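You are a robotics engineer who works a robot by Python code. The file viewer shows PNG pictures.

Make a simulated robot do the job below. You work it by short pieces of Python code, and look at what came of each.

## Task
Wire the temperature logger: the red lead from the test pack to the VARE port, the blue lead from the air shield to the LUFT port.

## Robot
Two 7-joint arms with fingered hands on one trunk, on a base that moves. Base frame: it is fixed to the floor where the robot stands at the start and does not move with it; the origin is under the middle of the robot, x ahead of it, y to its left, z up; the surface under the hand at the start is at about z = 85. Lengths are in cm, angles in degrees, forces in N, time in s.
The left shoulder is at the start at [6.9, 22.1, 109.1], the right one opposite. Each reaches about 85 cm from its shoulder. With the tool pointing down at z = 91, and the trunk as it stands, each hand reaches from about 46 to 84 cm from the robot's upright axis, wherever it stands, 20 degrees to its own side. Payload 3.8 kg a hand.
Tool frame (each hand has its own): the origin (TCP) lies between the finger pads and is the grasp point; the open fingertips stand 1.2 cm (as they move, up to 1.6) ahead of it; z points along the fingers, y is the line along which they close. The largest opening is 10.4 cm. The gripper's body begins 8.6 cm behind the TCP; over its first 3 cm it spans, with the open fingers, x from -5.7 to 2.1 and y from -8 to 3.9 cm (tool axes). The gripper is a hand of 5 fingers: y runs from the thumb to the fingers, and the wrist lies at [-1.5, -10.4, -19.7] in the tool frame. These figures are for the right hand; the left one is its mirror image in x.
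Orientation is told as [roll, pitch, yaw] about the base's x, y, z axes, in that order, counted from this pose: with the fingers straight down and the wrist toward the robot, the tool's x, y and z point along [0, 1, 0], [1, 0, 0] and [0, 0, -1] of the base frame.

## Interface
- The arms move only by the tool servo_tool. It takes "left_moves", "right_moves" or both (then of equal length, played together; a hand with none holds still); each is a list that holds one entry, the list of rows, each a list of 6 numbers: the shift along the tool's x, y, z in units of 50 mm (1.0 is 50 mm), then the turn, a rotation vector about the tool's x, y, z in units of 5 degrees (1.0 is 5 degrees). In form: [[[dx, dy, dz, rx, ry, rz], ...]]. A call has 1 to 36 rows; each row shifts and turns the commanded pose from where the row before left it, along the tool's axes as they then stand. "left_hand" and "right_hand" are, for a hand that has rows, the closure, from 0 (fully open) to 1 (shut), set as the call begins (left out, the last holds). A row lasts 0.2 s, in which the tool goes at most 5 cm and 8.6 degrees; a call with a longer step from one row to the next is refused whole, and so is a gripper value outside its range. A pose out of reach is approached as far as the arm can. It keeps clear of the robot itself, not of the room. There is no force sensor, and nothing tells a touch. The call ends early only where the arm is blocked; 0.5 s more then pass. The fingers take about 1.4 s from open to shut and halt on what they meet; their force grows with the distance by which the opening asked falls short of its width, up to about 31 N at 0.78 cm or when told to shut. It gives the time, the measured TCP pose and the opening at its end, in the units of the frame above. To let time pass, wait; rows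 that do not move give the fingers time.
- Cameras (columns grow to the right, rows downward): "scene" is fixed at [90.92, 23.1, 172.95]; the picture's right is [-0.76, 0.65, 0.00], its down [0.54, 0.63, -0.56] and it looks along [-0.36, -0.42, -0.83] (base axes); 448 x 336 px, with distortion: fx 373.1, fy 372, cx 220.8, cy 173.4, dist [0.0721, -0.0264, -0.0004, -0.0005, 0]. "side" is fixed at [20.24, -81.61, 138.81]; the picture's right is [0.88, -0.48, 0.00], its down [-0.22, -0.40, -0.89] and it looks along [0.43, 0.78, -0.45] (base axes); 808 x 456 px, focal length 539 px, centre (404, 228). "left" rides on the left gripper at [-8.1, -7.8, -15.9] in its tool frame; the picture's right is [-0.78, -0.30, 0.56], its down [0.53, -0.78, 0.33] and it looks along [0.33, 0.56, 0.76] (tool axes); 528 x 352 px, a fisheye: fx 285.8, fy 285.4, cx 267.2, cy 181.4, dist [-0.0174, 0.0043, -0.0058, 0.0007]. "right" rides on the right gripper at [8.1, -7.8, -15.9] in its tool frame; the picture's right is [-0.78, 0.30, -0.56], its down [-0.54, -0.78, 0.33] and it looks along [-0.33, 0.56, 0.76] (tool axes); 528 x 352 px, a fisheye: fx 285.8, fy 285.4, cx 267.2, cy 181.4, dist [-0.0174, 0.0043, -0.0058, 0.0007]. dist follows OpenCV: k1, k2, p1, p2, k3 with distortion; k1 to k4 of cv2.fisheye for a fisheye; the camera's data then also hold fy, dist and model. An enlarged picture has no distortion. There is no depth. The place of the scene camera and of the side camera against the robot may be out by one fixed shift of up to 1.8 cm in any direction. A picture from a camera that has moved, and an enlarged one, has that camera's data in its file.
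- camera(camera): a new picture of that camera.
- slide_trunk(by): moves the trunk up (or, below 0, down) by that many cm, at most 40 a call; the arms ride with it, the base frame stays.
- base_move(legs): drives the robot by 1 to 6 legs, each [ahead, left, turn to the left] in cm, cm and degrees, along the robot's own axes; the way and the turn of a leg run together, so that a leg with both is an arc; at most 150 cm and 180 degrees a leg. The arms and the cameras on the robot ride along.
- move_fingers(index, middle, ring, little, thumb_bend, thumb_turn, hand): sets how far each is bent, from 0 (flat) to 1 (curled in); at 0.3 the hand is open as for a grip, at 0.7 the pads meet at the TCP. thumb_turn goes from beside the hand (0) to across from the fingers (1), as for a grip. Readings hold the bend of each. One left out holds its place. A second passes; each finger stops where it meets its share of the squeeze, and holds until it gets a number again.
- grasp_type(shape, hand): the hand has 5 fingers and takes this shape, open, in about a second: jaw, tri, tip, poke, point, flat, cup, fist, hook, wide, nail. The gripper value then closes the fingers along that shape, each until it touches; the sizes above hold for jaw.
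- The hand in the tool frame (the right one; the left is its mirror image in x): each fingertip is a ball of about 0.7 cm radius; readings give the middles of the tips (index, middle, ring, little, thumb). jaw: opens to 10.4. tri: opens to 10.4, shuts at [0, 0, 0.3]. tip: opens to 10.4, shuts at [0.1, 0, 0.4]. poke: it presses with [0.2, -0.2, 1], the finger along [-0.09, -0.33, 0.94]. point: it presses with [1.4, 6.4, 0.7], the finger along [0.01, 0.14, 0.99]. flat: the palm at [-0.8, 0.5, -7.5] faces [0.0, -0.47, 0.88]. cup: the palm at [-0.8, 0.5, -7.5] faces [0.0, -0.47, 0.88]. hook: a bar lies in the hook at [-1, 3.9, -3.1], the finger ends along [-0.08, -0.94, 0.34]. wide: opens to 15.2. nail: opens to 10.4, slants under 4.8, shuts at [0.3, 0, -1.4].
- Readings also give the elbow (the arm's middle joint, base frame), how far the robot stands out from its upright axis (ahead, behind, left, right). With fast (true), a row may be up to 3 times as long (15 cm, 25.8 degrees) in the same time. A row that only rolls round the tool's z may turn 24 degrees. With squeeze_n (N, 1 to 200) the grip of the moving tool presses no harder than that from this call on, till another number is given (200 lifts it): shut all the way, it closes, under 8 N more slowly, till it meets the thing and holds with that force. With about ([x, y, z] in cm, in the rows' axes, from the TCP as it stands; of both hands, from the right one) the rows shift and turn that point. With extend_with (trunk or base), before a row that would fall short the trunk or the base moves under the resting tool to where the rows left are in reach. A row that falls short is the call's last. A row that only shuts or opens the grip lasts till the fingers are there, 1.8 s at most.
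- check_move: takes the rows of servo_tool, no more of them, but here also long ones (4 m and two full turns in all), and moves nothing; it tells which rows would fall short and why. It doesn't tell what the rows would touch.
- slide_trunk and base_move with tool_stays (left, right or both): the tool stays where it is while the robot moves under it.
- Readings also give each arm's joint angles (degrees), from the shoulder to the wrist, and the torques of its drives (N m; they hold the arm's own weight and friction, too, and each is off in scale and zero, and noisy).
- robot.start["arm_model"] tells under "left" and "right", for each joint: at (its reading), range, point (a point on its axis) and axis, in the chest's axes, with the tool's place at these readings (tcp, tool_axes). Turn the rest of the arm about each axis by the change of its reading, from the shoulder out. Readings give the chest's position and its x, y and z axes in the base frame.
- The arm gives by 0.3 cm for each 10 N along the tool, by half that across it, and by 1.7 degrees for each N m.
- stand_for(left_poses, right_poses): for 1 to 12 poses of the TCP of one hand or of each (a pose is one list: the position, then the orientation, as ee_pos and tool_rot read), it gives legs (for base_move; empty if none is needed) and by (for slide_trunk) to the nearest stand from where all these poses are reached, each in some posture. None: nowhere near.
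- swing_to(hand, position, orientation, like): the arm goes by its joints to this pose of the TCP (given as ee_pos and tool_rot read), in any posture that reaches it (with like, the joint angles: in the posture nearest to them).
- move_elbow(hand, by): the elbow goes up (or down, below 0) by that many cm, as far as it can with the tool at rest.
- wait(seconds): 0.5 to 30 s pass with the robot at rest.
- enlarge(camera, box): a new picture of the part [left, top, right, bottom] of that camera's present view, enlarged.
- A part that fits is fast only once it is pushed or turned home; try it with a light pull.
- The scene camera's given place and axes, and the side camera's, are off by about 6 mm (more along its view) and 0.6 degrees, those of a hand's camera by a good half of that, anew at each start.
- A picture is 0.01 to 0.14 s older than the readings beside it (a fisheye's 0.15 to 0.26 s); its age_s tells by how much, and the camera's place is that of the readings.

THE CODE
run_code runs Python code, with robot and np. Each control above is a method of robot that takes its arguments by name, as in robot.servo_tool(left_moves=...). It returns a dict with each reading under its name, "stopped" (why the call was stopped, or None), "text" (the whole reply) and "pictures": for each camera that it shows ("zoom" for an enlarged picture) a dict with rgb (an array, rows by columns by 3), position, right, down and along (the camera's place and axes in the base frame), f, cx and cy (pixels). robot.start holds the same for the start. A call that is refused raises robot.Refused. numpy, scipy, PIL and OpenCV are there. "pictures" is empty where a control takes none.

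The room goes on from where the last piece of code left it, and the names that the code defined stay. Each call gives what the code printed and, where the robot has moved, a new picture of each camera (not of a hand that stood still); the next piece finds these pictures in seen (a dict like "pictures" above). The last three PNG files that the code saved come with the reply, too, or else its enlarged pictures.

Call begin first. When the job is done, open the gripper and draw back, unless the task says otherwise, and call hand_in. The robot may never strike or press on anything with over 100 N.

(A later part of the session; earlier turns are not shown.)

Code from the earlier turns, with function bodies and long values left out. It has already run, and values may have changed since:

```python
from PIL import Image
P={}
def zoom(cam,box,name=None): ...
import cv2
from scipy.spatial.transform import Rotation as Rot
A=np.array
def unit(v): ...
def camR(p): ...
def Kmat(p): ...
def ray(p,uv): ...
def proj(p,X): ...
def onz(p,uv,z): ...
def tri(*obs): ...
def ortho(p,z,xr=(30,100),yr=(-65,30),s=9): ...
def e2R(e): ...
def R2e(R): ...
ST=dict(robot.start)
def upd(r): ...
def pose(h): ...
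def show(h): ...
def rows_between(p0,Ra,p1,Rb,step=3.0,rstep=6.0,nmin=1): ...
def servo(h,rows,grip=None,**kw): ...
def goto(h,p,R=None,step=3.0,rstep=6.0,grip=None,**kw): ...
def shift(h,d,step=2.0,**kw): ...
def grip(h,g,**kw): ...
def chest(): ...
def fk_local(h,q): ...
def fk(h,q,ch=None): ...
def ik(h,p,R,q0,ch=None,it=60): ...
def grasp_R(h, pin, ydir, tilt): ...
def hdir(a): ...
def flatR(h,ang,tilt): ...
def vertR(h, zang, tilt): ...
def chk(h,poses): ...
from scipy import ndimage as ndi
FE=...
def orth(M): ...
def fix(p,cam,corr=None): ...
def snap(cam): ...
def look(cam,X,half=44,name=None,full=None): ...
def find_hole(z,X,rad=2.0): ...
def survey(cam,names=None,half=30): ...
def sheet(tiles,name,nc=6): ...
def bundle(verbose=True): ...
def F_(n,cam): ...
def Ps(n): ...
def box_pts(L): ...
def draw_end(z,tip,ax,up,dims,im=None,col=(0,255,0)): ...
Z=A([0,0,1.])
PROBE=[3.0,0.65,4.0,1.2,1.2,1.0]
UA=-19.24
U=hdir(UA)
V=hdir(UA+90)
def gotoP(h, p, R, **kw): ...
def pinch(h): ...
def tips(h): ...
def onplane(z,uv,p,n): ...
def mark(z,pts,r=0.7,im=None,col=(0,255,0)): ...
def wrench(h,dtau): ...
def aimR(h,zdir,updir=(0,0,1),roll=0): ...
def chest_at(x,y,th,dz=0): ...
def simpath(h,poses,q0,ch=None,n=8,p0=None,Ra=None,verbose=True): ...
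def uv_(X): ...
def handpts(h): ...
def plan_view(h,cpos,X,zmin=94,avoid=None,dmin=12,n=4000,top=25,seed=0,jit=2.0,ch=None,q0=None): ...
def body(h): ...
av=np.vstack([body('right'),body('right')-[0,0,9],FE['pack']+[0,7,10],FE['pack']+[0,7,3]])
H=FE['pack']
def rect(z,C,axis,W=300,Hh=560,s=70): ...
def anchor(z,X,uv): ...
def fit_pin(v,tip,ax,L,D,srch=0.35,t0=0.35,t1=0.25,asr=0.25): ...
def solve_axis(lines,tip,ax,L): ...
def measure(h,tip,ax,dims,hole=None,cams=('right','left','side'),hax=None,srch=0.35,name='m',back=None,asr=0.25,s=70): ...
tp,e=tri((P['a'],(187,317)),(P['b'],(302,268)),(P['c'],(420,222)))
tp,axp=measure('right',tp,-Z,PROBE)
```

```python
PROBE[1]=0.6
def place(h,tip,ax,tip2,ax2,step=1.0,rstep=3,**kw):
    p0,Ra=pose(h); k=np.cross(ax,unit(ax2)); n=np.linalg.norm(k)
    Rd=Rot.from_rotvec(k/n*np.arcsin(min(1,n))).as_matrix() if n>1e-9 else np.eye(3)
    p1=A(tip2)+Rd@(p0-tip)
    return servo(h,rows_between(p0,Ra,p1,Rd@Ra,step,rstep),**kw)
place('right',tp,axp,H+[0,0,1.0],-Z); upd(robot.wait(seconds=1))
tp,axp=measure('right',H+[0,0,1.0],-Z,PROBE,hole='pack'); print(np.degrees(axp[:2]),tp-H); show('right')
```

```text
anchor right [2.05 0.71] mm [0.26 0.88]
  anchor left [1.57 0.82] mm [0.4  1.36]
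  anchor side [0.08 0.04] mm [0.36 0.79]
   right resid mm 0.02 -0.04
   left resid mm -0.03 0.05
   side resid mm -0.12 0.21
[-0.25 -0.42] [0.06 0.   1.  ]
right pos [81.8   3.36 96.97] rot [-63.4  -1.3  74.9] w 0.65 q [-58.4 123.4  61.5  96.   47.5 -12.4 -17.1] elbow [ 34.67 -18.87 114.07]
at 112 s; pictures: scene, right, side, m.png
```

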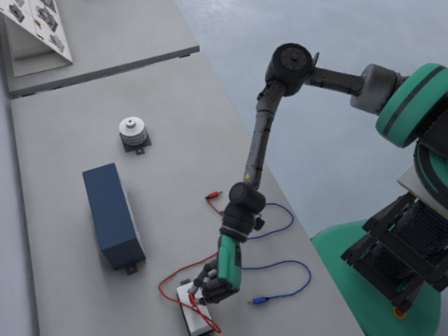

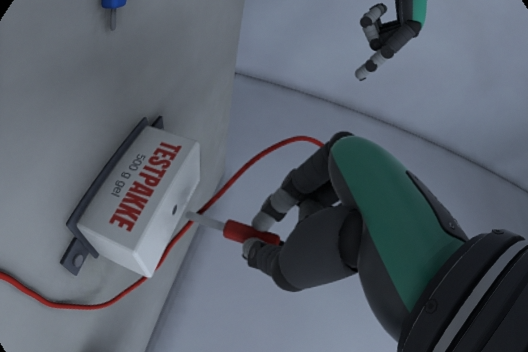

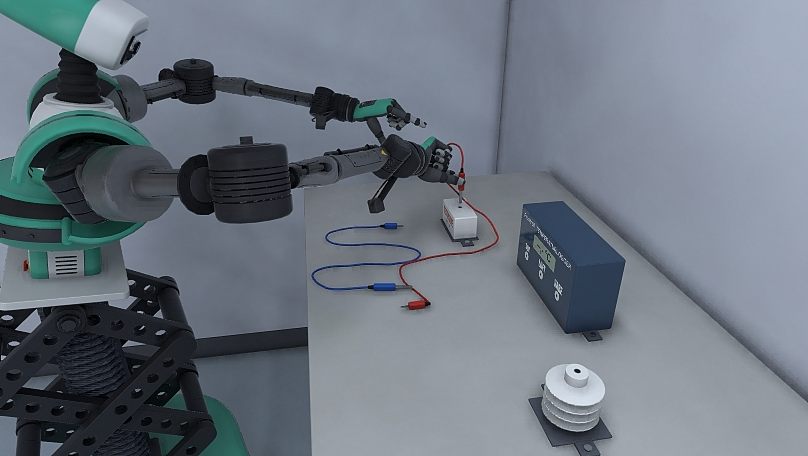

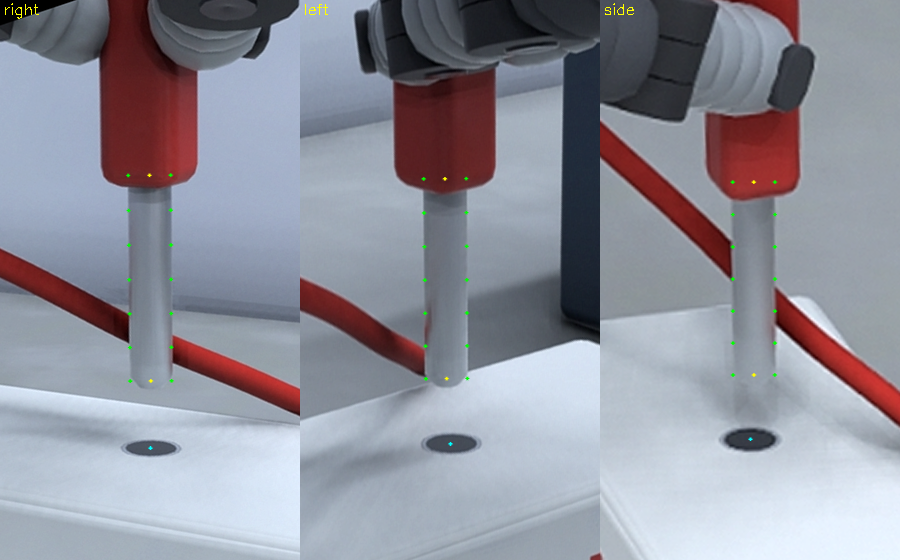

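```python
grip('right',1.0,squeeze_n=22)
place('right',tp,axp,H+[0,0,0.4],-Z,step=0.4); upd(robot.wait(seconds=0.7))
tp,axp=measure('right',H+[0,0,0.3],-Z,PROBE,hole='pack'); print(np.degrees(axp[:2]),tp-H); show('right'); print(ST['right_fingertips'])
```

```text
right resid mm 0.06 0.01
   left resid mm -0.09 -0.01
   side resid mm -0.35 -0.06
[-0.09 -0.55] [-0.1  0.   0.3]
right pos [81.56  3.45 96.39] rot [-63.1  -1.9  74.8] w 0.63 q [-57.4 123.3  60.1  96.5  44.  -11.6 -12.7] elbow [ 34.73 -18.91 113.45]
[[0.07, 0.77, 0.43], [-0.76, -0.19, -5.83], [-2.49, -0.5, -6.53], [-3.67, -0.51, -7.07], [-0.02, -1.27, 0.28]]
at 114 s; pictures: scene, right, side, m.png
```

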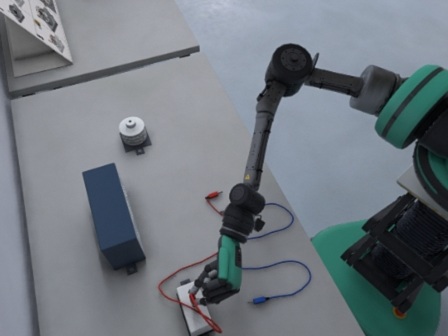

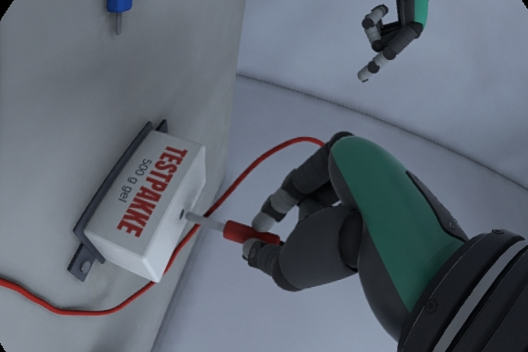

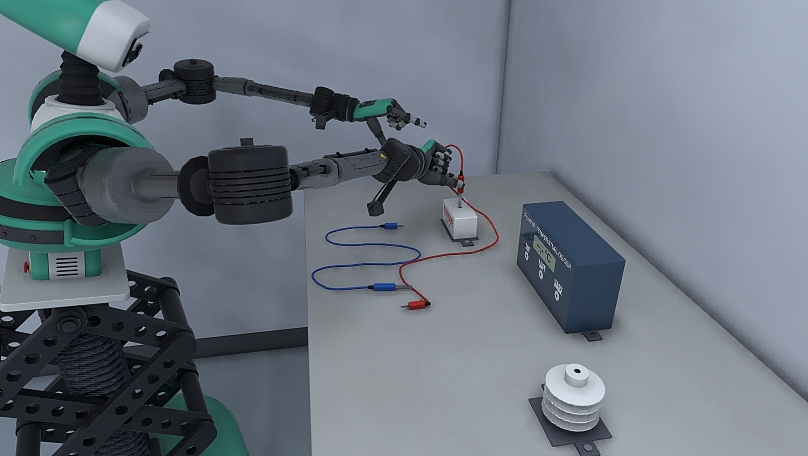

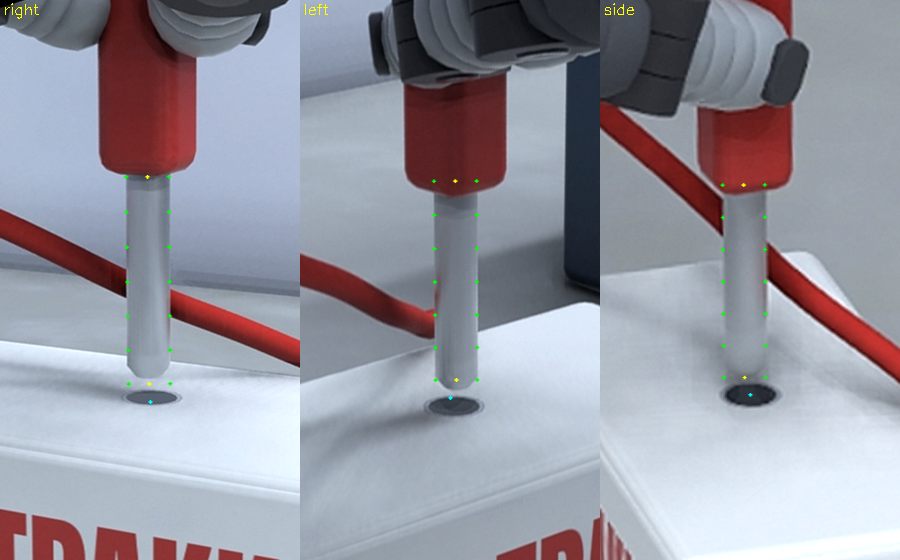

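```python
def patch(z,X,nrm,half=1.4,s=60):
    e1=unit(np.cross(nrm,Z)) if abs(nrm[2])<0.9 else A([1.,0,0]); e2=np.cross(nrm,e1); n=int(2*half*s)+1
    M=np.stack([e1/s,e2/s,X-half*e1-half*e2-z['position']],1)
    Hm=Kmat(z)@camR(z).T@M
    return cv2.warpPerspective(z['rgb'],Hm,(n,n),flags=cv2.INTER_LINEAR|cv2.WARP_INVERSE_MAP),e1,e2
def find2(z,name,tip=None,ax=None,dims=None,srch=0.35,s=60,half=1.5):
    X=FE[name]; port=name in('DOR','LUFT','VARE'); nrm=-U if port else Z
    im,e1,e2=patch(z,X,nrm,half,s); g=cv2.GaussianBlur(im.astype('f4').mean(2),(0,0),1.5)
    gx=cv2.Sobel(g,cv2.CV_32F,1,0); gy=cv2.Sobel(g,cv2.CV_32F,0,1)
    th=np.linspace(0,2*np.pi,72,endpoint=False); rad=RAD[name]; sg=-1 if port else 1
    keep=np.ones(72,bool)
    if tip is not None:
        for i,t in enumerate(th):
            Q=X+rad*(e1*np.cos(t)+e2*np.sin(t)); d=unit(z['position']-Q)
            for l in np.arange(0.1,dims[0]+dims[2]+0.5,0.1):
                w=tip-ax*l-Q; dd=np.linalg.norm(w-d*(w@d))
                if dd<(dims[1]/2+0.12 if l<dims[0] else 0.9) and (Q-tip)@ax>-l-0.05: keep[i]=False;break
    if keep.sum()<20: return None
    c,sn=np.cos(th[keep]),np.sin(th[keep]); o=np.arange(-srch*s,srch*s+.1,0.5); OX,OY=np.meshgrid(o,o)
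    xs=half*s+OX[...,None]+rad*s*c; ys=half*s+OY[...,None]+rad*s*sn
    val=sg*(ndi.map_coordinates(gx,[ys,xs],order=1)*c+ndi.map_coordinates(gy,[ys,xs],order=1)*sn)
    sc=(np.sign(val)*np.sqrt(np.abs(val))).mean(2); i=np.unravel_index(sc.argmax(),sc.shape)
    return proj(z,X+(e1*OX[i]+e2*OY[i])/s),sc[i],keep.sum()
RAD={'pack':0.40,'shield':0.40,'DOR':0.8,'LUFT':0.8,'VARE':0.8}
zz=fix(P['r_ports'],'right')
for r_ in [0.7,0.75,0.8,0.85,0.9]:
    RAD['VARE']=r_; print(r_,find2(zz,'VARE'))
zz=fix(P['s_shield'],'side')
for r_ in [0.34,0.37,0.4,0.43,0.46]:
    RAD['shield']=r_; print(r_,find2(zz,'shield'))
```

```text
0.7 (array([391.51, 458.48]), np.float64(4.732019744959988), np.int64(72))
0.75 (array([390.1 , 455.03]), np.float64(6.4180900032696195), np.int64(72))
0.8 (array([389.83, 454.95]), np.float64(11.37038635320258), np.int64(72))
0.85 (array([389.83, 454.95]), np.float64(8.822851840738744), np.int64(72))
0.9 (array([390.23, 457.67]), np.float64(4.455725025069814), np.int64(72))
0.34 (array([435.4 ,  89.98]), np.float64(11.859668713660158), np.int64(72))
0.37 (array([435.4 ,  89.98]), np.float64(15.013131689376584), np.int64(72))
0.4 (array([436.26,  90.13]), np.float64(13.130121019012828), np.int64(72))
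0.43 (array([433.9 ,  89.57]), np.float64(11.033564348780708), np.int64(72))
0.46 (array([435.4 ,  89.98]), np.float64(9.159275650982128), np.int64(72))
at 114 s; pictures: none, as the robot has not moved
```

```python
RAD.update(pack=0.37,shield=0.37,VARE=0.81,LUFT=0.81,DOR=0.81)
OFF={}
def measure(h,tip,ax,dims,hole=None,cams=('right','left','side'),hax=None,srch=0.35,name='m',back=None,asr=0.25,s=70,t0=0.35,keepoff=False):
    L,D=dims[0],dims[1]; lines=[]; vs=[]; hax=ax if hax is None else hax
    C=tip-ax*(L/2 if back is None else back)
    for c in cams:
        p=snap(c); pf=fix(p,c); d=np.linalg.norm(C-pf['position'])
        half=max(28 if c=='scene' else 30,4.3*70/s*p['f']/d)
        z=look(c,C,half,full=p)
        if z is None: continue
        if hole is not None:
            f=find2(z,hole,tip,ax,dims,srch=0.6)
            if f is not None and f[1]>3:
                print('  anchor',c,(f[0]-proj(z,FE[hole]))/z['f']*d*10,'mm',np.round(f[1:],1)); z=anchor(z,FE[hole],f[0])
        v=rect(z,C,hax,s=s); a,b,sc=fit_pin(v,tip,ax,L,D,srch,t0=t0,asr=asr); lines.append((v,a,b)); vs.append(v)
    t2,a2=solve_axis(lines,tip,ax,L); ims=[]
    for v,a,b in lines:
        im=cv2.convertScaleAbs(v['rgb'],alpha=1.35); n=unit(np.cross(a2,t2-v['position']))*D/2
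        def dot(X,col): cv2.circle(im,tuple((proj(v,X)*16).astype(int)),20,col,-1,cv2.LINE_AA,4)
        for t in np.arange(0,L+.01,0.5):
            dot(t2-a2*t+n,(0,255,0)); dot(t2-a2*t-n,(0,255,0))
        for t in [0,L,L+dims[2],L+dims[2]+1]: dot(t2-a2*t,(255,255,0))
        if hole is not None: dot(FE[hole],(0,255,255))
        o,da=ray(v,a); _,db=ray(v,b); nn=unit(np.cross(da,db))
        print('  ',v['cam'],'resid mm',round(10*nn@(t2-o),2),round(10*nn@(t2-a2*L-o),2))
        cv2.putText(im,v['cam'],(3,14),0,0.5,(255,255,0)); ims.append(im)
    Image.fromarray(np.hstack(ims)).save(name+'.png'); P['last']=vs
    return t2,a2
tp,axp=measure('right',H+[0,0,0.3],-Z,PROBE,hole='pack'); print(np.degrees(axp[:2]),(tp-H)*10)
```

```text
anchor right [0.57 0.4 ] mm [ 8.4 52. ]
  anchor left [1.81 0.73] mm [ 8.3 51. ]
  anchor side [-0.04  0.1 ] mm [10.3 49. ]
   right resid mm 0.03 -0.02
   left resid mm -0.04 0.03
   side resid mm -0.17 0.12
[-0.06 -0.53] [-0.57  0.32  3.  ]
at 114 s; pictures: m.png
```

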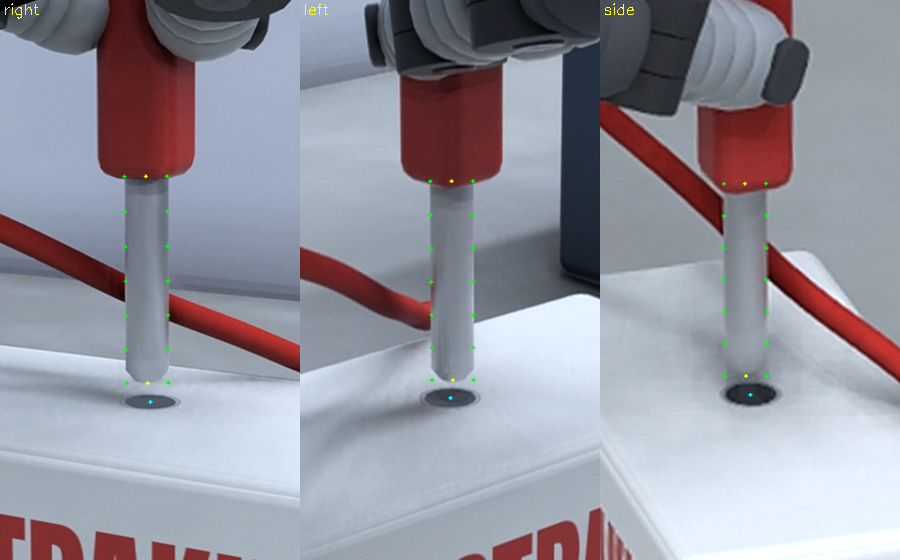

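```python
place('right',tp,axp,H+[0,0,0.12],-Z,step=0.4)
t0=A(ST['right_joint torques']); p_0=pose('right')[0]
def feed(h,d,n,st,fmax,t0,p_0):
    for i in range(n):
        shift(h,d*st); F=wrench(h,A(ST[h+'_joint torques'])-t0)
        print(i,'adv %.2f'%np.dot(pose(h)[0]-p_0,d),pose(h)[0]-p_0,'F',F,'along %.1f'%(-F@d),'w',ST[h+'_width'])
        if -F@d>fmax: break
feed('right',-Z,5,0.22,7,t0,p_0)
tp,axp=measure('right',H+[0,0,-0.9],-Z,PROBE,hole='pack',t0=1.2,back=1.8); print(np.degrees(axp[:2]),(tp-H)*10)
```

```text
0 adv 0.23 [ 0.07  0.05 -0.23] F [ 7.18  1.79 -2.55] along -2.5 w 0.63
1 adv 0.58 [-0.07 -0.08 -0.58] F [ 5.42  1.63 -2.5 ] along -2.5 w 0.63
2 adv 0.64 [-0.08 -0.01 -0.64] F [ 7.37  2.07 -1.89] along -1.9 w 0.63
3 adv 0.81 [-0.09 -0.13 -0.81] F [ 6.7  1.9 -2.5] along -2.5 w 0.63
4 adv 1.06 [-0.09  0.04 -1.06] F [ 8.12  2.12 -2.49] along -2.5 w 0.63
   right resid mm 0.04 0.14
   left resid mm -0.06 -0.19
   side resid mm -0.24 -0.77
[0.2  0.78] [-0.31  0.03 -9.  ]
at 118 s; pictures: scene, right, side, m.png
```

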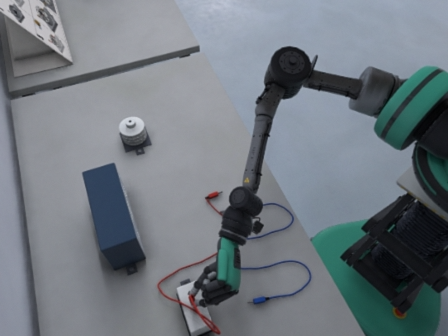

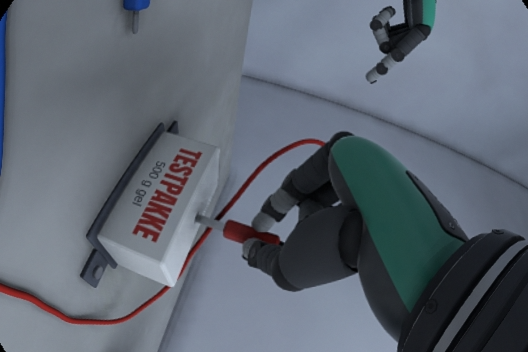

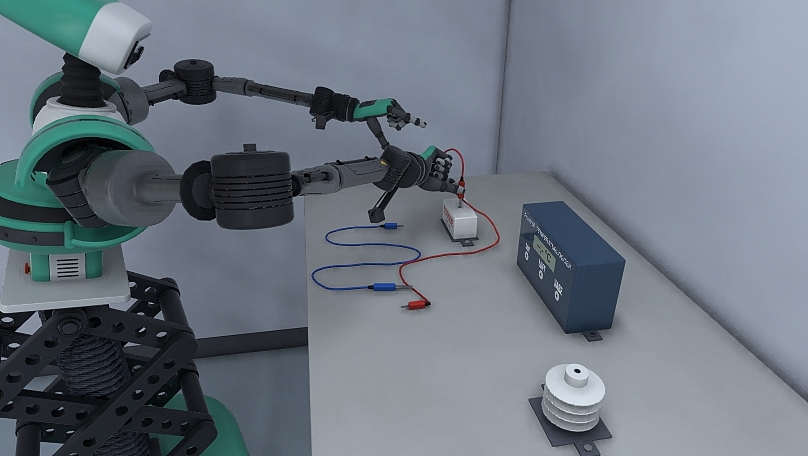

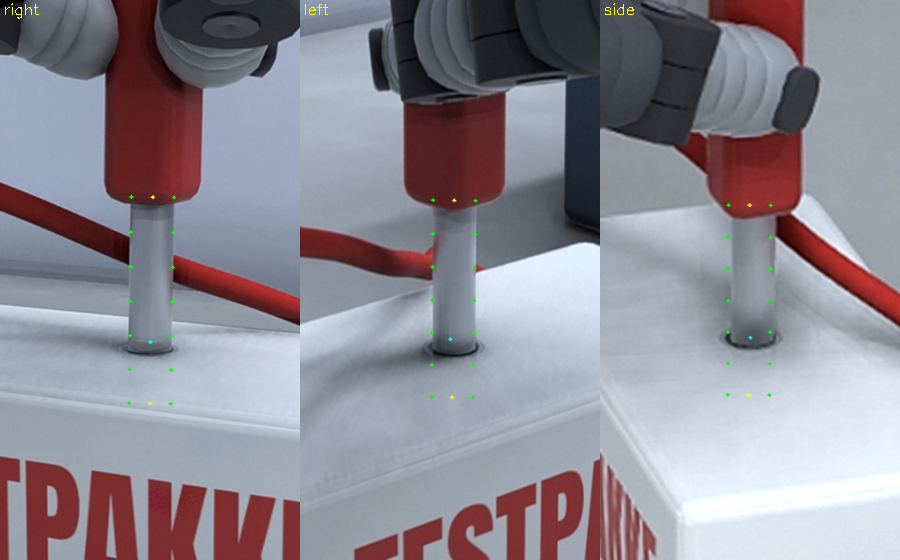

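```python
t0=A(ST['right_joint torques'])
feed('right',-Z,11,0.2,9,t0,p_0)
def views(C,axis,cams=('right','left','side'),name='m',s=70,pts=()):
    ims=[];vs=[]
    for c in cams:
        p=snap(c); pf=fix(p,c); d=np.linalg.norm(C-pf['position'])
        z=look(c,C,max(28,4.3*70/s*p['f']/d),full=p)
        if z is None: continue
        v=rect(z,C,axis,s=s); im=cv2.convertScaleAbs(v['rgb'],alpha=1.35); cv2.putText(im,c,(3,14),0,0.5,(255,255,0))
        for X in pts: cv2.circle(im,tuple((proj(v,X)*16).astype(int)),24,(0,255,0),-1,cv2.LINE_AA,4)
        ims.append(im); vs.append(v)
    Image.fromarray(np.hstack(ims)).save(name+'.png'); return vs
views(H+[0,0,2],-Z);
```

```text
0 adv 1.32 [-0.05 -0.06 -1.32] F [-0.28 -0.2   1.49] along 1.5 w 0.63
1 adv 1.33 [ 0.07 -0.06 -1.33] F [-4.15 -0.93  4.27] along 4.3 w 0.63
2 adv 1.71 [-0.19 -0.08 -1.71] F [0.73 0.16 1.42] along 1.4 w 0.63
3 adv 1.76 [-0.17  0.04 -1.76] F [0.72 0.37 1.79] along 1.8 w 0.56
4 adv 1.80 [-0.07  0.02 -1.8 ] F [1.77 0.81 2.68] along 2.7 w 0.56
5 adv 2.12 [-0.11  0.03 -2.12] F [-4.08 -1.2   6.79] along 6.8 w 0.55
6 adv 2.11 [-0.21  0.03 -2.11] F [-5.6  -0.93  7.93] along 7.9 w 0.55
7 adv 2.33 [-0.13  0.07 -2.33] F [-1.25 -0.59  9.71] along 9.7 w 0.55
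at 122 s; pictures: scene, right, side, m.png
```

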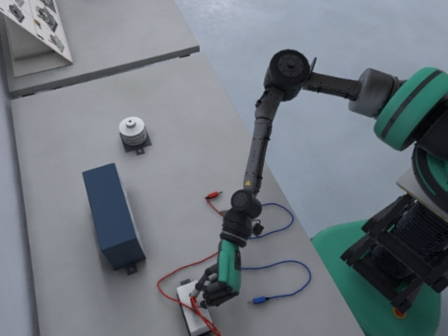

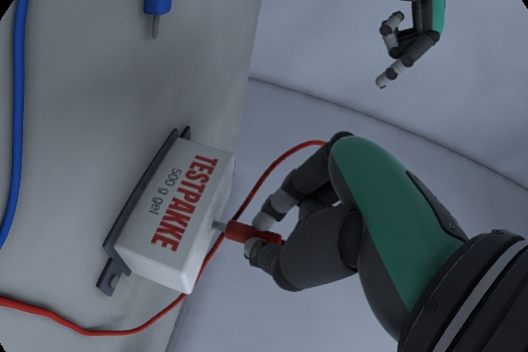

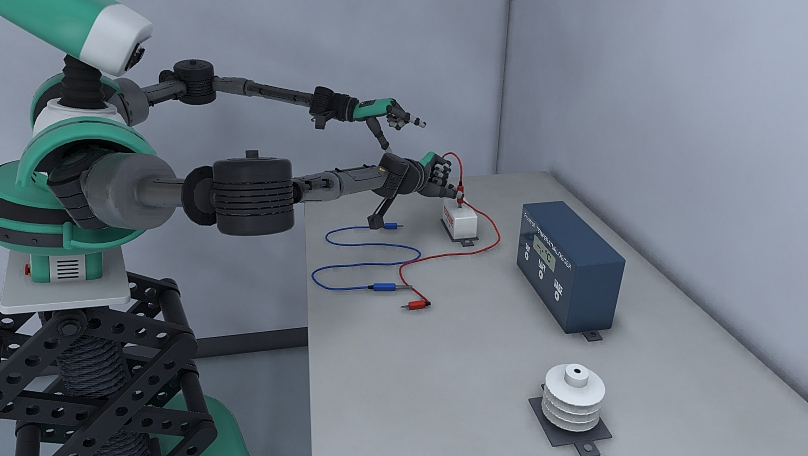

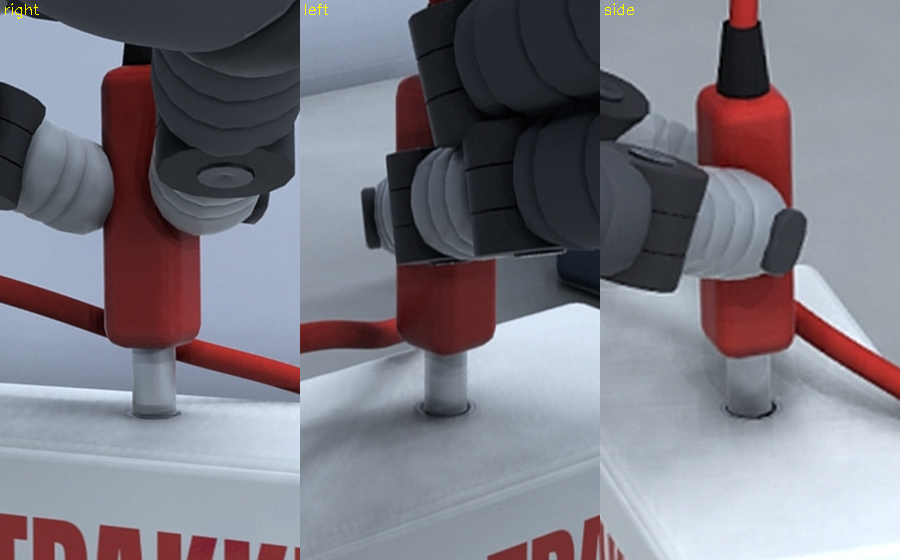

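```python
shift('right',[0.06,0,0])
feed('right',-Z,6,0.18,20,t0,p_0)
views(H+[0,0,2],-Z); print(ST['right_fingertips'])
```

```text
0 adv 2.53 [-0.17  0.02 -2.53] F [0.   0.78 6.37] along 6.4 w 0.56
1 adv 2.67 [-0.01 -0.02 -2.67] F [-2.76 -0.2   7.55] along 7.6 w 0.56
2 adv 3.02 [-0.19  0.1  -3.02] F [0.41 0.99 6.35] along 6.3 w 0.56
3 adv 3.17 [-0.08 -0.05 -3.17] F [-2.79 -0.57  7.  ] along 7.0 w 0.56
4 adv 3.22 [-0.05 -0.03 -3.22] F [-0.13  0.66  7.58] along 7.6 w 0.56
5 adv 3.22 [-0.05 -0.03 -3.22] F [-0.85  1.09  9.99] along 10.0 w 0.56
[[0.14, 0.82, 0.34], [-0.76, -0.19, -5.83], [-2.49, -0.5, -6.53], [-3.67, -0.51, -7.07], [-0.02, -1.15, 0.19]]
at 126 s; pictures: scene, right, side, m.png
```

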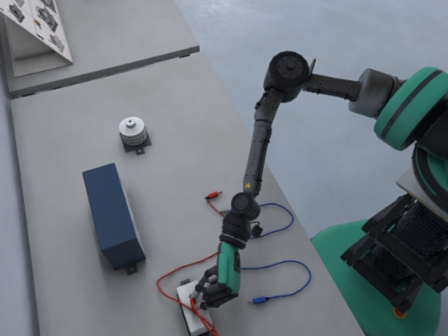

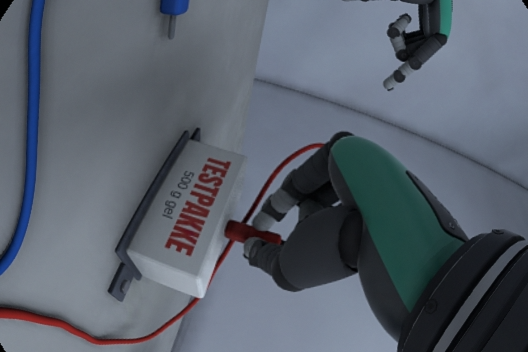

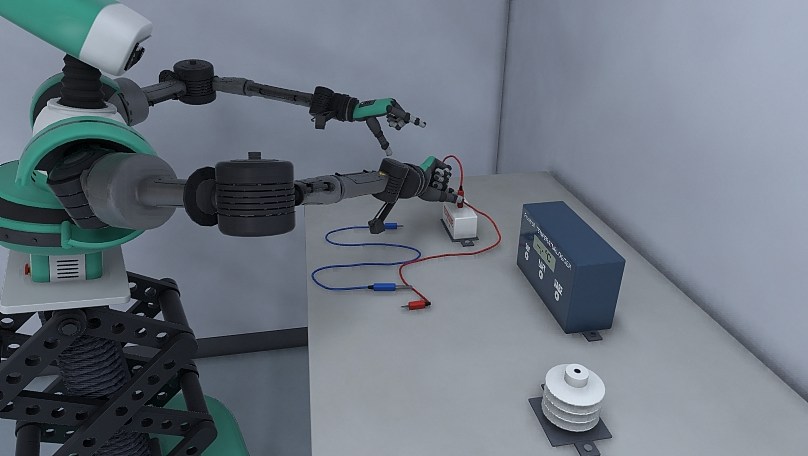

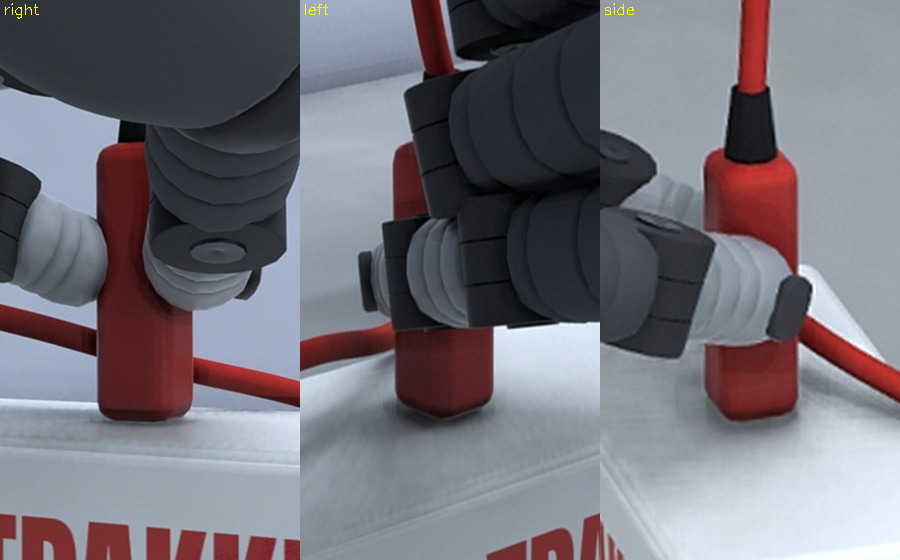

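```python
feed('right',-Z,2,0.12,18,t0,p_0)
v1=views(H+[0,0,2],-Z,name='m1')
for i in range(5):
    shift('right',Z*0.15); F=wrench('right',A(ST['right_joint torques'])-t0); print('up',i,pose('right')[0]-p_0,F)
v2=views(H+[0,0,2],-Z,name='m2')
```

```text
0 adv 3.27 [-0.08 -0.03 -3.27] F [ 5.37  0.13 12.5 ] along 12.5 w 0.56
1 adv 3.32 [-0.17 -0.05 -3.32] F [-2.54 -1.18 15.1 ] along 15.1 w 0.56
up 0 [-0.17 -0.05 -3.3 ] [-0.97 -0.52 12.57]
up 1 [-0.16 -0.05 -3.28] [-0.91 -0.27 10.43]
up 2 [-0.07  0.01 -3.29] [ 2.63 -0.11  7.65]
up 3 [-0.08  0.   -3.25] [-1.01 -0.38  5.34]
up 4 [-0.01 -0.09 -3.16] [-1.78 -0.39  3.65]
at 129 s; pictures: scene, side, m1.png, m2.png
```

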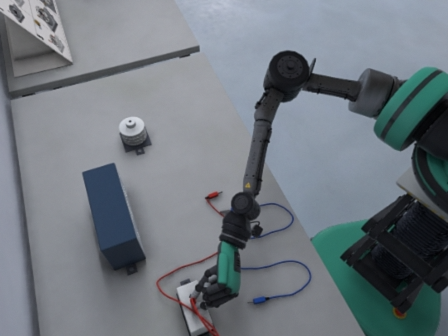

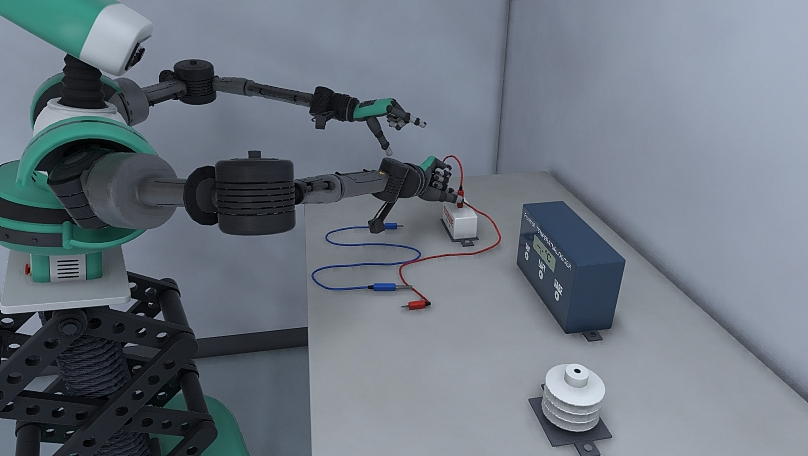

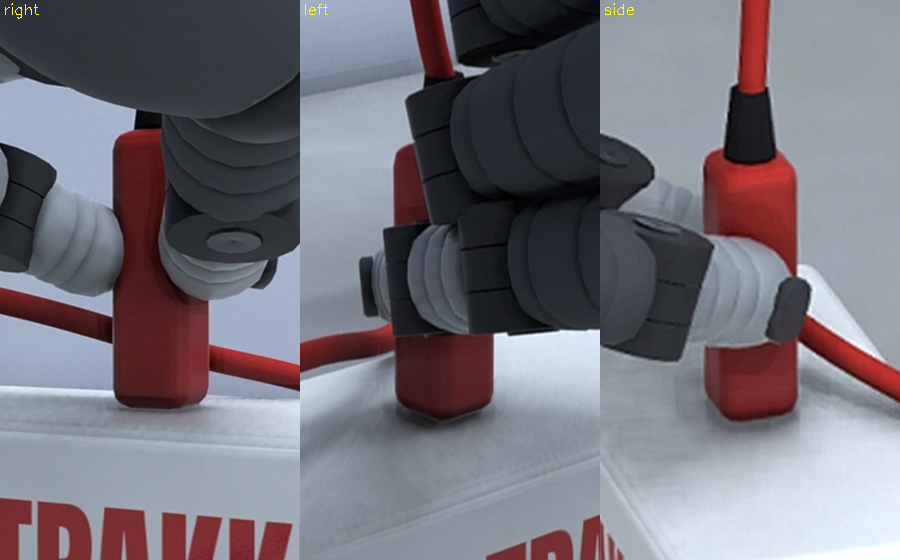

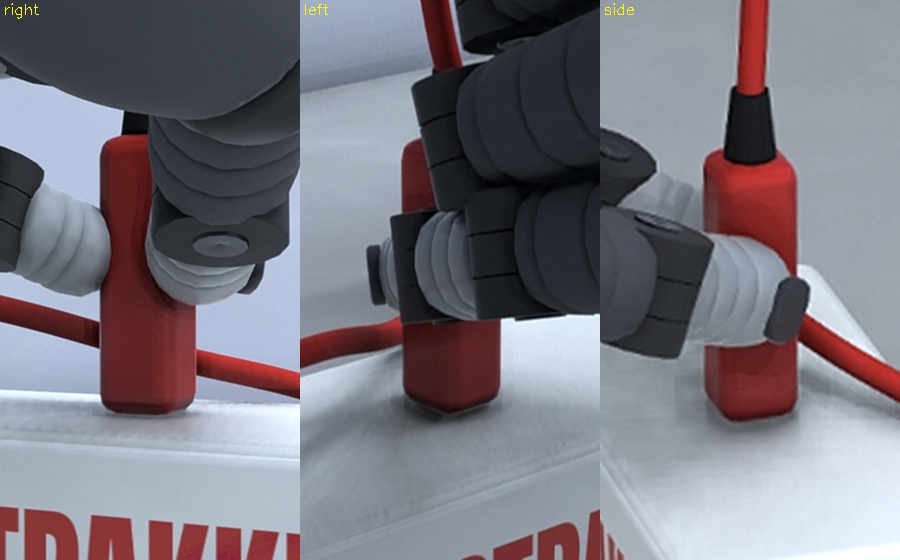

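```python
for i in range(3):
    shift('right',Z*0.13); F=wrench('right',A(ST['right_joint torques'])-t0); print('up',i,pose('right')[0]-p_0,F)
v2=views(H+[0,0,2],-Z,name='m2')
```

```text
up 0 [ 0.   -0.1  -3.13] [-1.2  -0.84  1.15]
up 1 [-0.16  0.04 -2.97] [-3.68 -1.1  -1.53]
up 2 [-0.12  0.02 -2.93] [-5.31 -1.11 -2.98]
at 130 s; pictures: scene, side, m2.png
```

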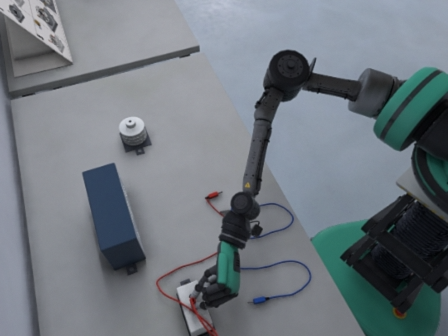

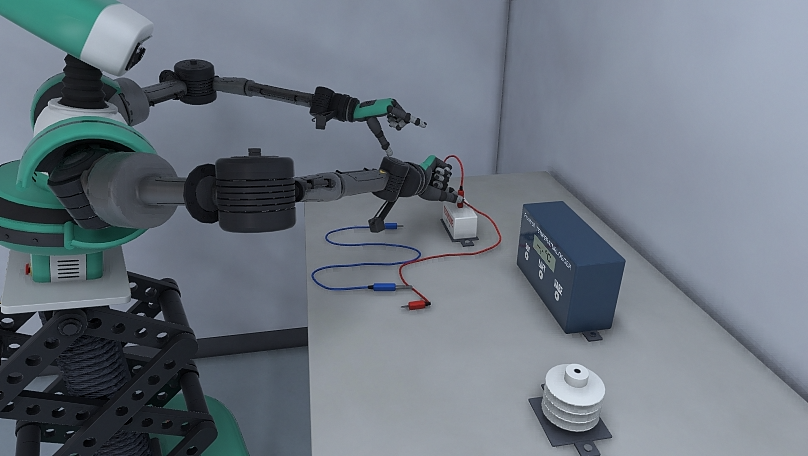

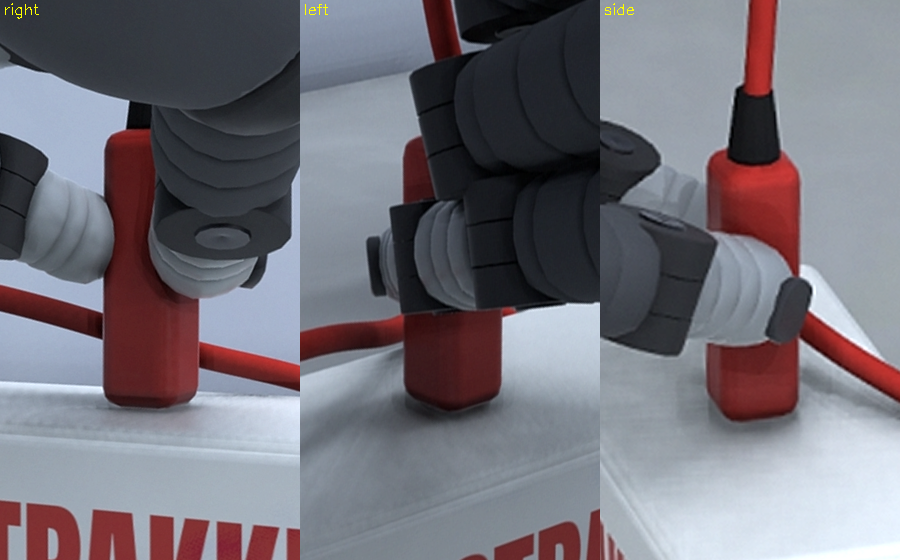

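```python
shift('right',-Z*0.85,step=0.2); print(wrench('right',A(ST['right_joint torques'])-t0))
shift('right',Z*0.4,step=0.2); print(wrench('right',A(ST['right_joint torques'])-t0))
grip('right',0.68); upd(robot.wait(seconds=0.5)); print(ST['right_width'])
Rr=pose('right')[1]
shift('right',-Rr[:,2]*4,step=0.8)
views(H+[0,0,2],-Z,name='m2');
```

```text
[-0.03 -0.74  9.05]
[-1.47 -1.15  3.95]
3.29
at 136 s; pictures: scene, right, side, m2.png
```

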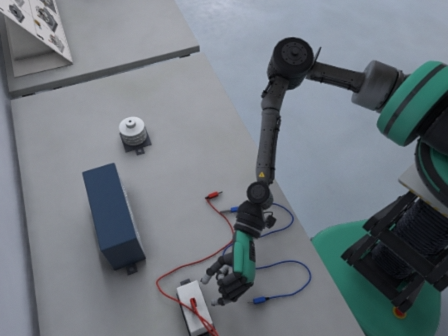

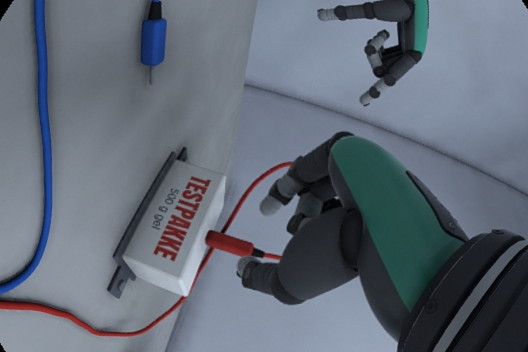

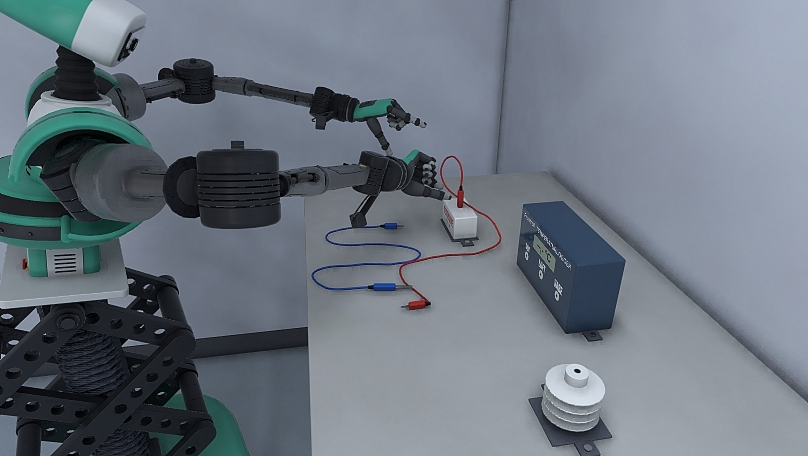

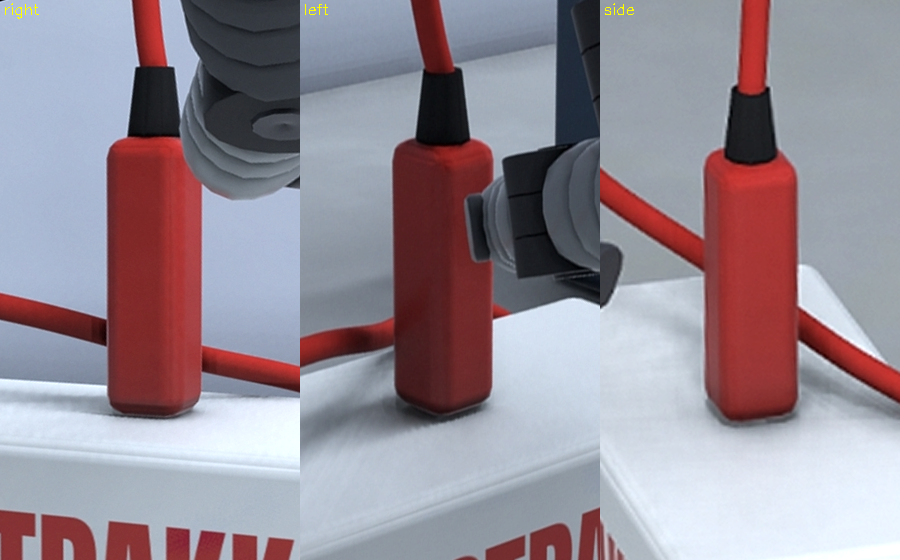

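```python
shift('right',[-8,0,8])
goto('right',[62,-14,110],e2R([0,-15,20]))
goto('left',[68,40,110],e2R([0,-20,-20]))
show('right'); show('left')
r=upd(robot.base_move(legs=[[-6,-28,-19]])); print(ST['robot x, y, heading']); show('right'); show('left')
look('side',[59,-16,85.4],30,'a'); look('scene',[59,-16,85.4],28,'b'); look('left',[59,-16,85.4],35,'c');
```

```text
right pos [ 62.21 -14.03 110.  ] rot [  0.  -14.9  20.3] w 3.29 q [ 10.8  90.5  28.6 102.5 102.2 -65.1  -5.8] elbow [ 19.49 -25.32 111.03]
left pos [ 67.94  39.74 110.04] rot [  0.1 -20.  -20. ] w 9.85 q [ 139.4   57.3 -106.8  112.5   77.5  -51.    45. ] elbow [ 31.66  71.21 120.27]
[0.0, 0.01, -18.9]
right pos [ 35.63 -55.21 109.96] rot [  0.1 -15.    1.3] w 3.29 q [ 10.7  90.5  28.5 102.5 102.2 -65.1  -5.8] elbow [ -8.1  -51.78 111.17]
left pos [ 58.84  -6.06 110.12] rot [  0.  -20.1 -39. ] w 9.85 q [ 139.4   57.4 -106.8  112.5   77.5  -50.9   44.9] elbow [ 34.21  35.58 119.95]
at 146 s; pictures: scene, right, left, side, a.png, b.png, c.png
```

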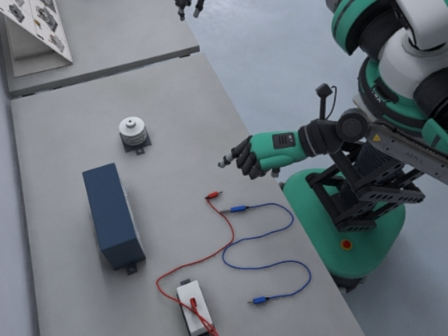

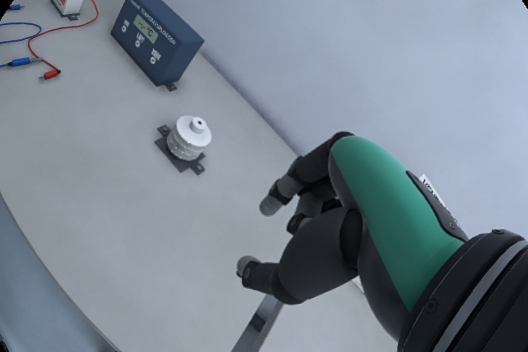

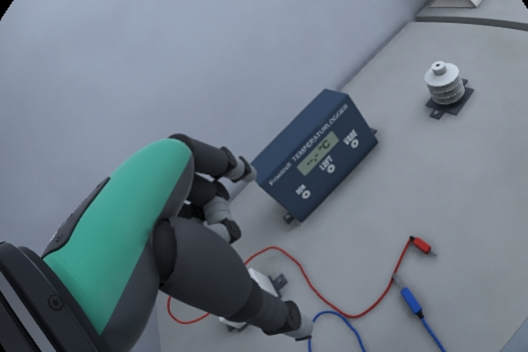

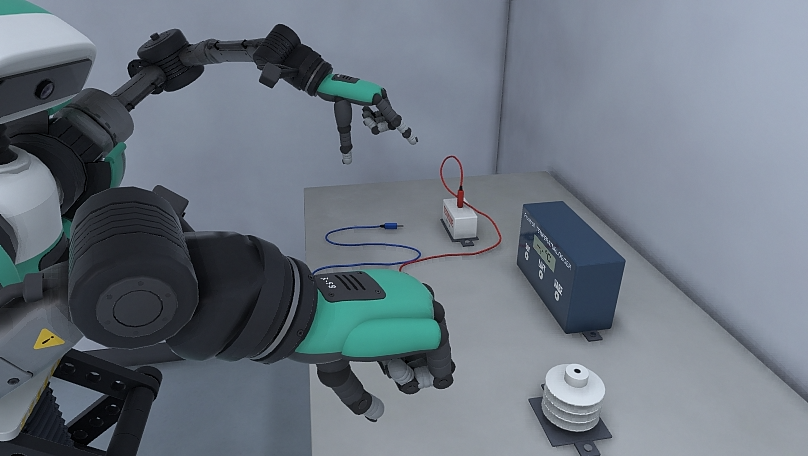

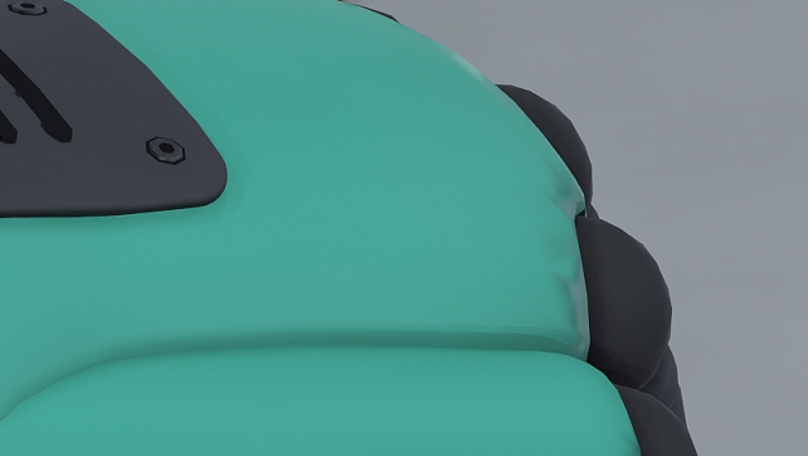

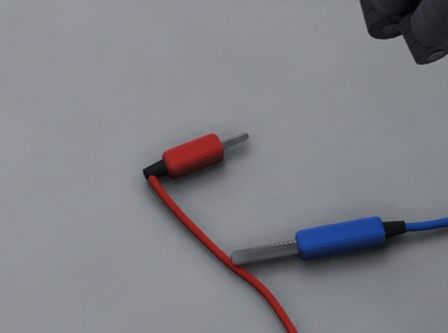

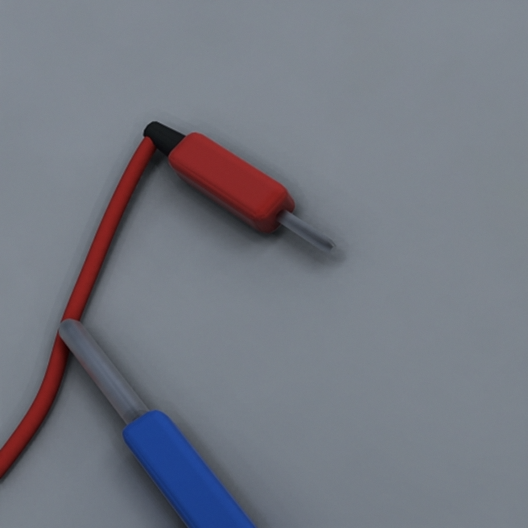

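```python
t_,e=tri((P['b'],(248,136)),(P['c'],(334,250))); b_,e2=tri((P['b'],(146,173)),(P['c'],(148,128))); print(t_,e,b_,e2,np.linalg.norm(t_-b_))
t_=(onz(P['b'],(248,136),85.38)+onz(P['c'],(334,250),85.38))/2; b_=(onz(P['b'],(146,173),85.38)+onz(P['c'],(148,128),85.38))/2
ax=unit(t_-b_); ang=np.degrees(np.arctan2(ax[1],ax[0])); print(t_,b_,ang)
G=t_-ax*3.0; TILT=33
Rg=flatR('left',ang,TILT); Ri=flatR('left',UA,TILT); print(R2e(Rg),R2e(Ri))
path=[(G+[0,0,12],Rg),(G+[0,0,1],Rg),(G+[3,0,10],Rg),(G+[5,-3,10],flatR('left',ang+60,TILT)),(G+[6,-5,10],flatR('left',ang+120,TILT)),(FE['VARE']-U*8+Z*3,Ri),(FE['VARE']-U*1.5,Ri)]
print(chk('left',path))
q,_=simpath('left',path[:5],ST['left_joint angles'])
def bpos(u,v): X=U*u+V*v; return X[0],X[1]
for u,v,th in [(12,-25,-19),(16,-30,-19),(14,-20,-35),(10,-35,-10),(16,-40,-19)]:
    print(u,v,th); simpath('left',path[5:],q,chest_at(*bpos(u,v),th))
```

```text
[ 56.93 -16.72  85.01] [0.08 0.08] [ 61.86 -18.14  85.37] [0.09 0.09] 5.1358382455624305
[ 56.95 -16.57  85.38] [ 61.87 -18.13  85.38] 162.4164655033322
[ -33.      0.   -107.58] [-33.     0.    70.76]
left hand would fall short: row 1, 2, 3, 4, 6, 7 (row 1: the arm is stretched; short by 3.3 cm and 16.0 degrees; no clear posture reaches the last pose from here; it does with the base 20.0 cm ahead and 0.0 to the left; with extend_with the robot looks for a place from which the rows are in reach)
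left fingertips at the last pose, as now bent (base frame): [[78.4, -25.1, 89.1], [73.1, -29.7, 92.6], [71.2, -29.5, 92.4], [70.0, -29.1, 92.4], [74.4, -36.2, 89.0]]
[ 105.   -5.  -64.    2.  110. -111.  -58.] err 6.30 elbow [ 39.   4. 113.] wrist [ 69.  -8. 114.]
[  96.   -6.  -59.    2.  100. -105.  -66.] err 6.86 elbow [ 39.   4. 108.] wrist [ 69.  -8. 104.]
[ 104.   -4.  -54.    2.   96. -110.  -61.] err 9.51 elbow [ 39.   5. 112.] wrist [ 70.  -6. 113.]
[ 86.  18. -52.  52.  88. -68.   6.] err 9.51 elbow [ 42.  16. 104.] wrist [ 67.  -5. 111.]
[ 86.  21. -66.  82.  36. -74.  98.] err 9.51 elbow [ 42.  17. 103.] wrist [ 53. -13. 111.]
12 -25 -19
[  79.   33.  -63.   95.   22. -115.  139.] err 0.00 elbow [ 44.  -4. 100.] wrist [ 55. -34. 108.]
[  73.   20.  -52.   76.    6. -105.  128.] err 0.00 elbow [ 44. -10.  97.] wrist [ 62. -36. 105.]
16 -30 -19
[  78.   46.  -64.  108.   27. -114.  141.] err 0.00 elbow [ 45.  -4. 101.] wrist [ 55. -34. 108.]
[  75.   36.  -61.   91.   19. -106.  135.] err 0.00 elbow [46. -8. 99.] wrist [ 62. -36. 105.]
14 -20 -35
[  95.   57.  -84.  113.   44. -115.  162.] err 1.60 elbow [ 53.  -1. 107.] wrist [ 55. -34. 108.]
[  86.   50.  -77.   97.   34. -111.  153.] err 1.60 elbow [ 53.  -4. 104.] wrist [ 62. -36. 105.]
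10 -35 -10
[  81.   28.  -61.   83.   19. -101.  127.] err 0.00 elbow [ 36.  -9. 101.] wrist [ 55. -34. 108.]
[ 79.  13. -52.  58.   6. -90. 119.] err 0.00 elbow [ 36. -16.  99.] wrist [ 62. -36. 105.]
16 -40 -19
[  74.   60.  -59.  109.   30. -103.  135.] err 0.00 elbow [ 38.  -7. 103.] wrist [ 55. -34. 108.]
[ 71.  48. -55.  91.  22. -97. 128.] err 0.00 elbow [ 40. -12. 100.] wrist [ 62. -36. 105.]
at 146 s; pictures: scene, side
```

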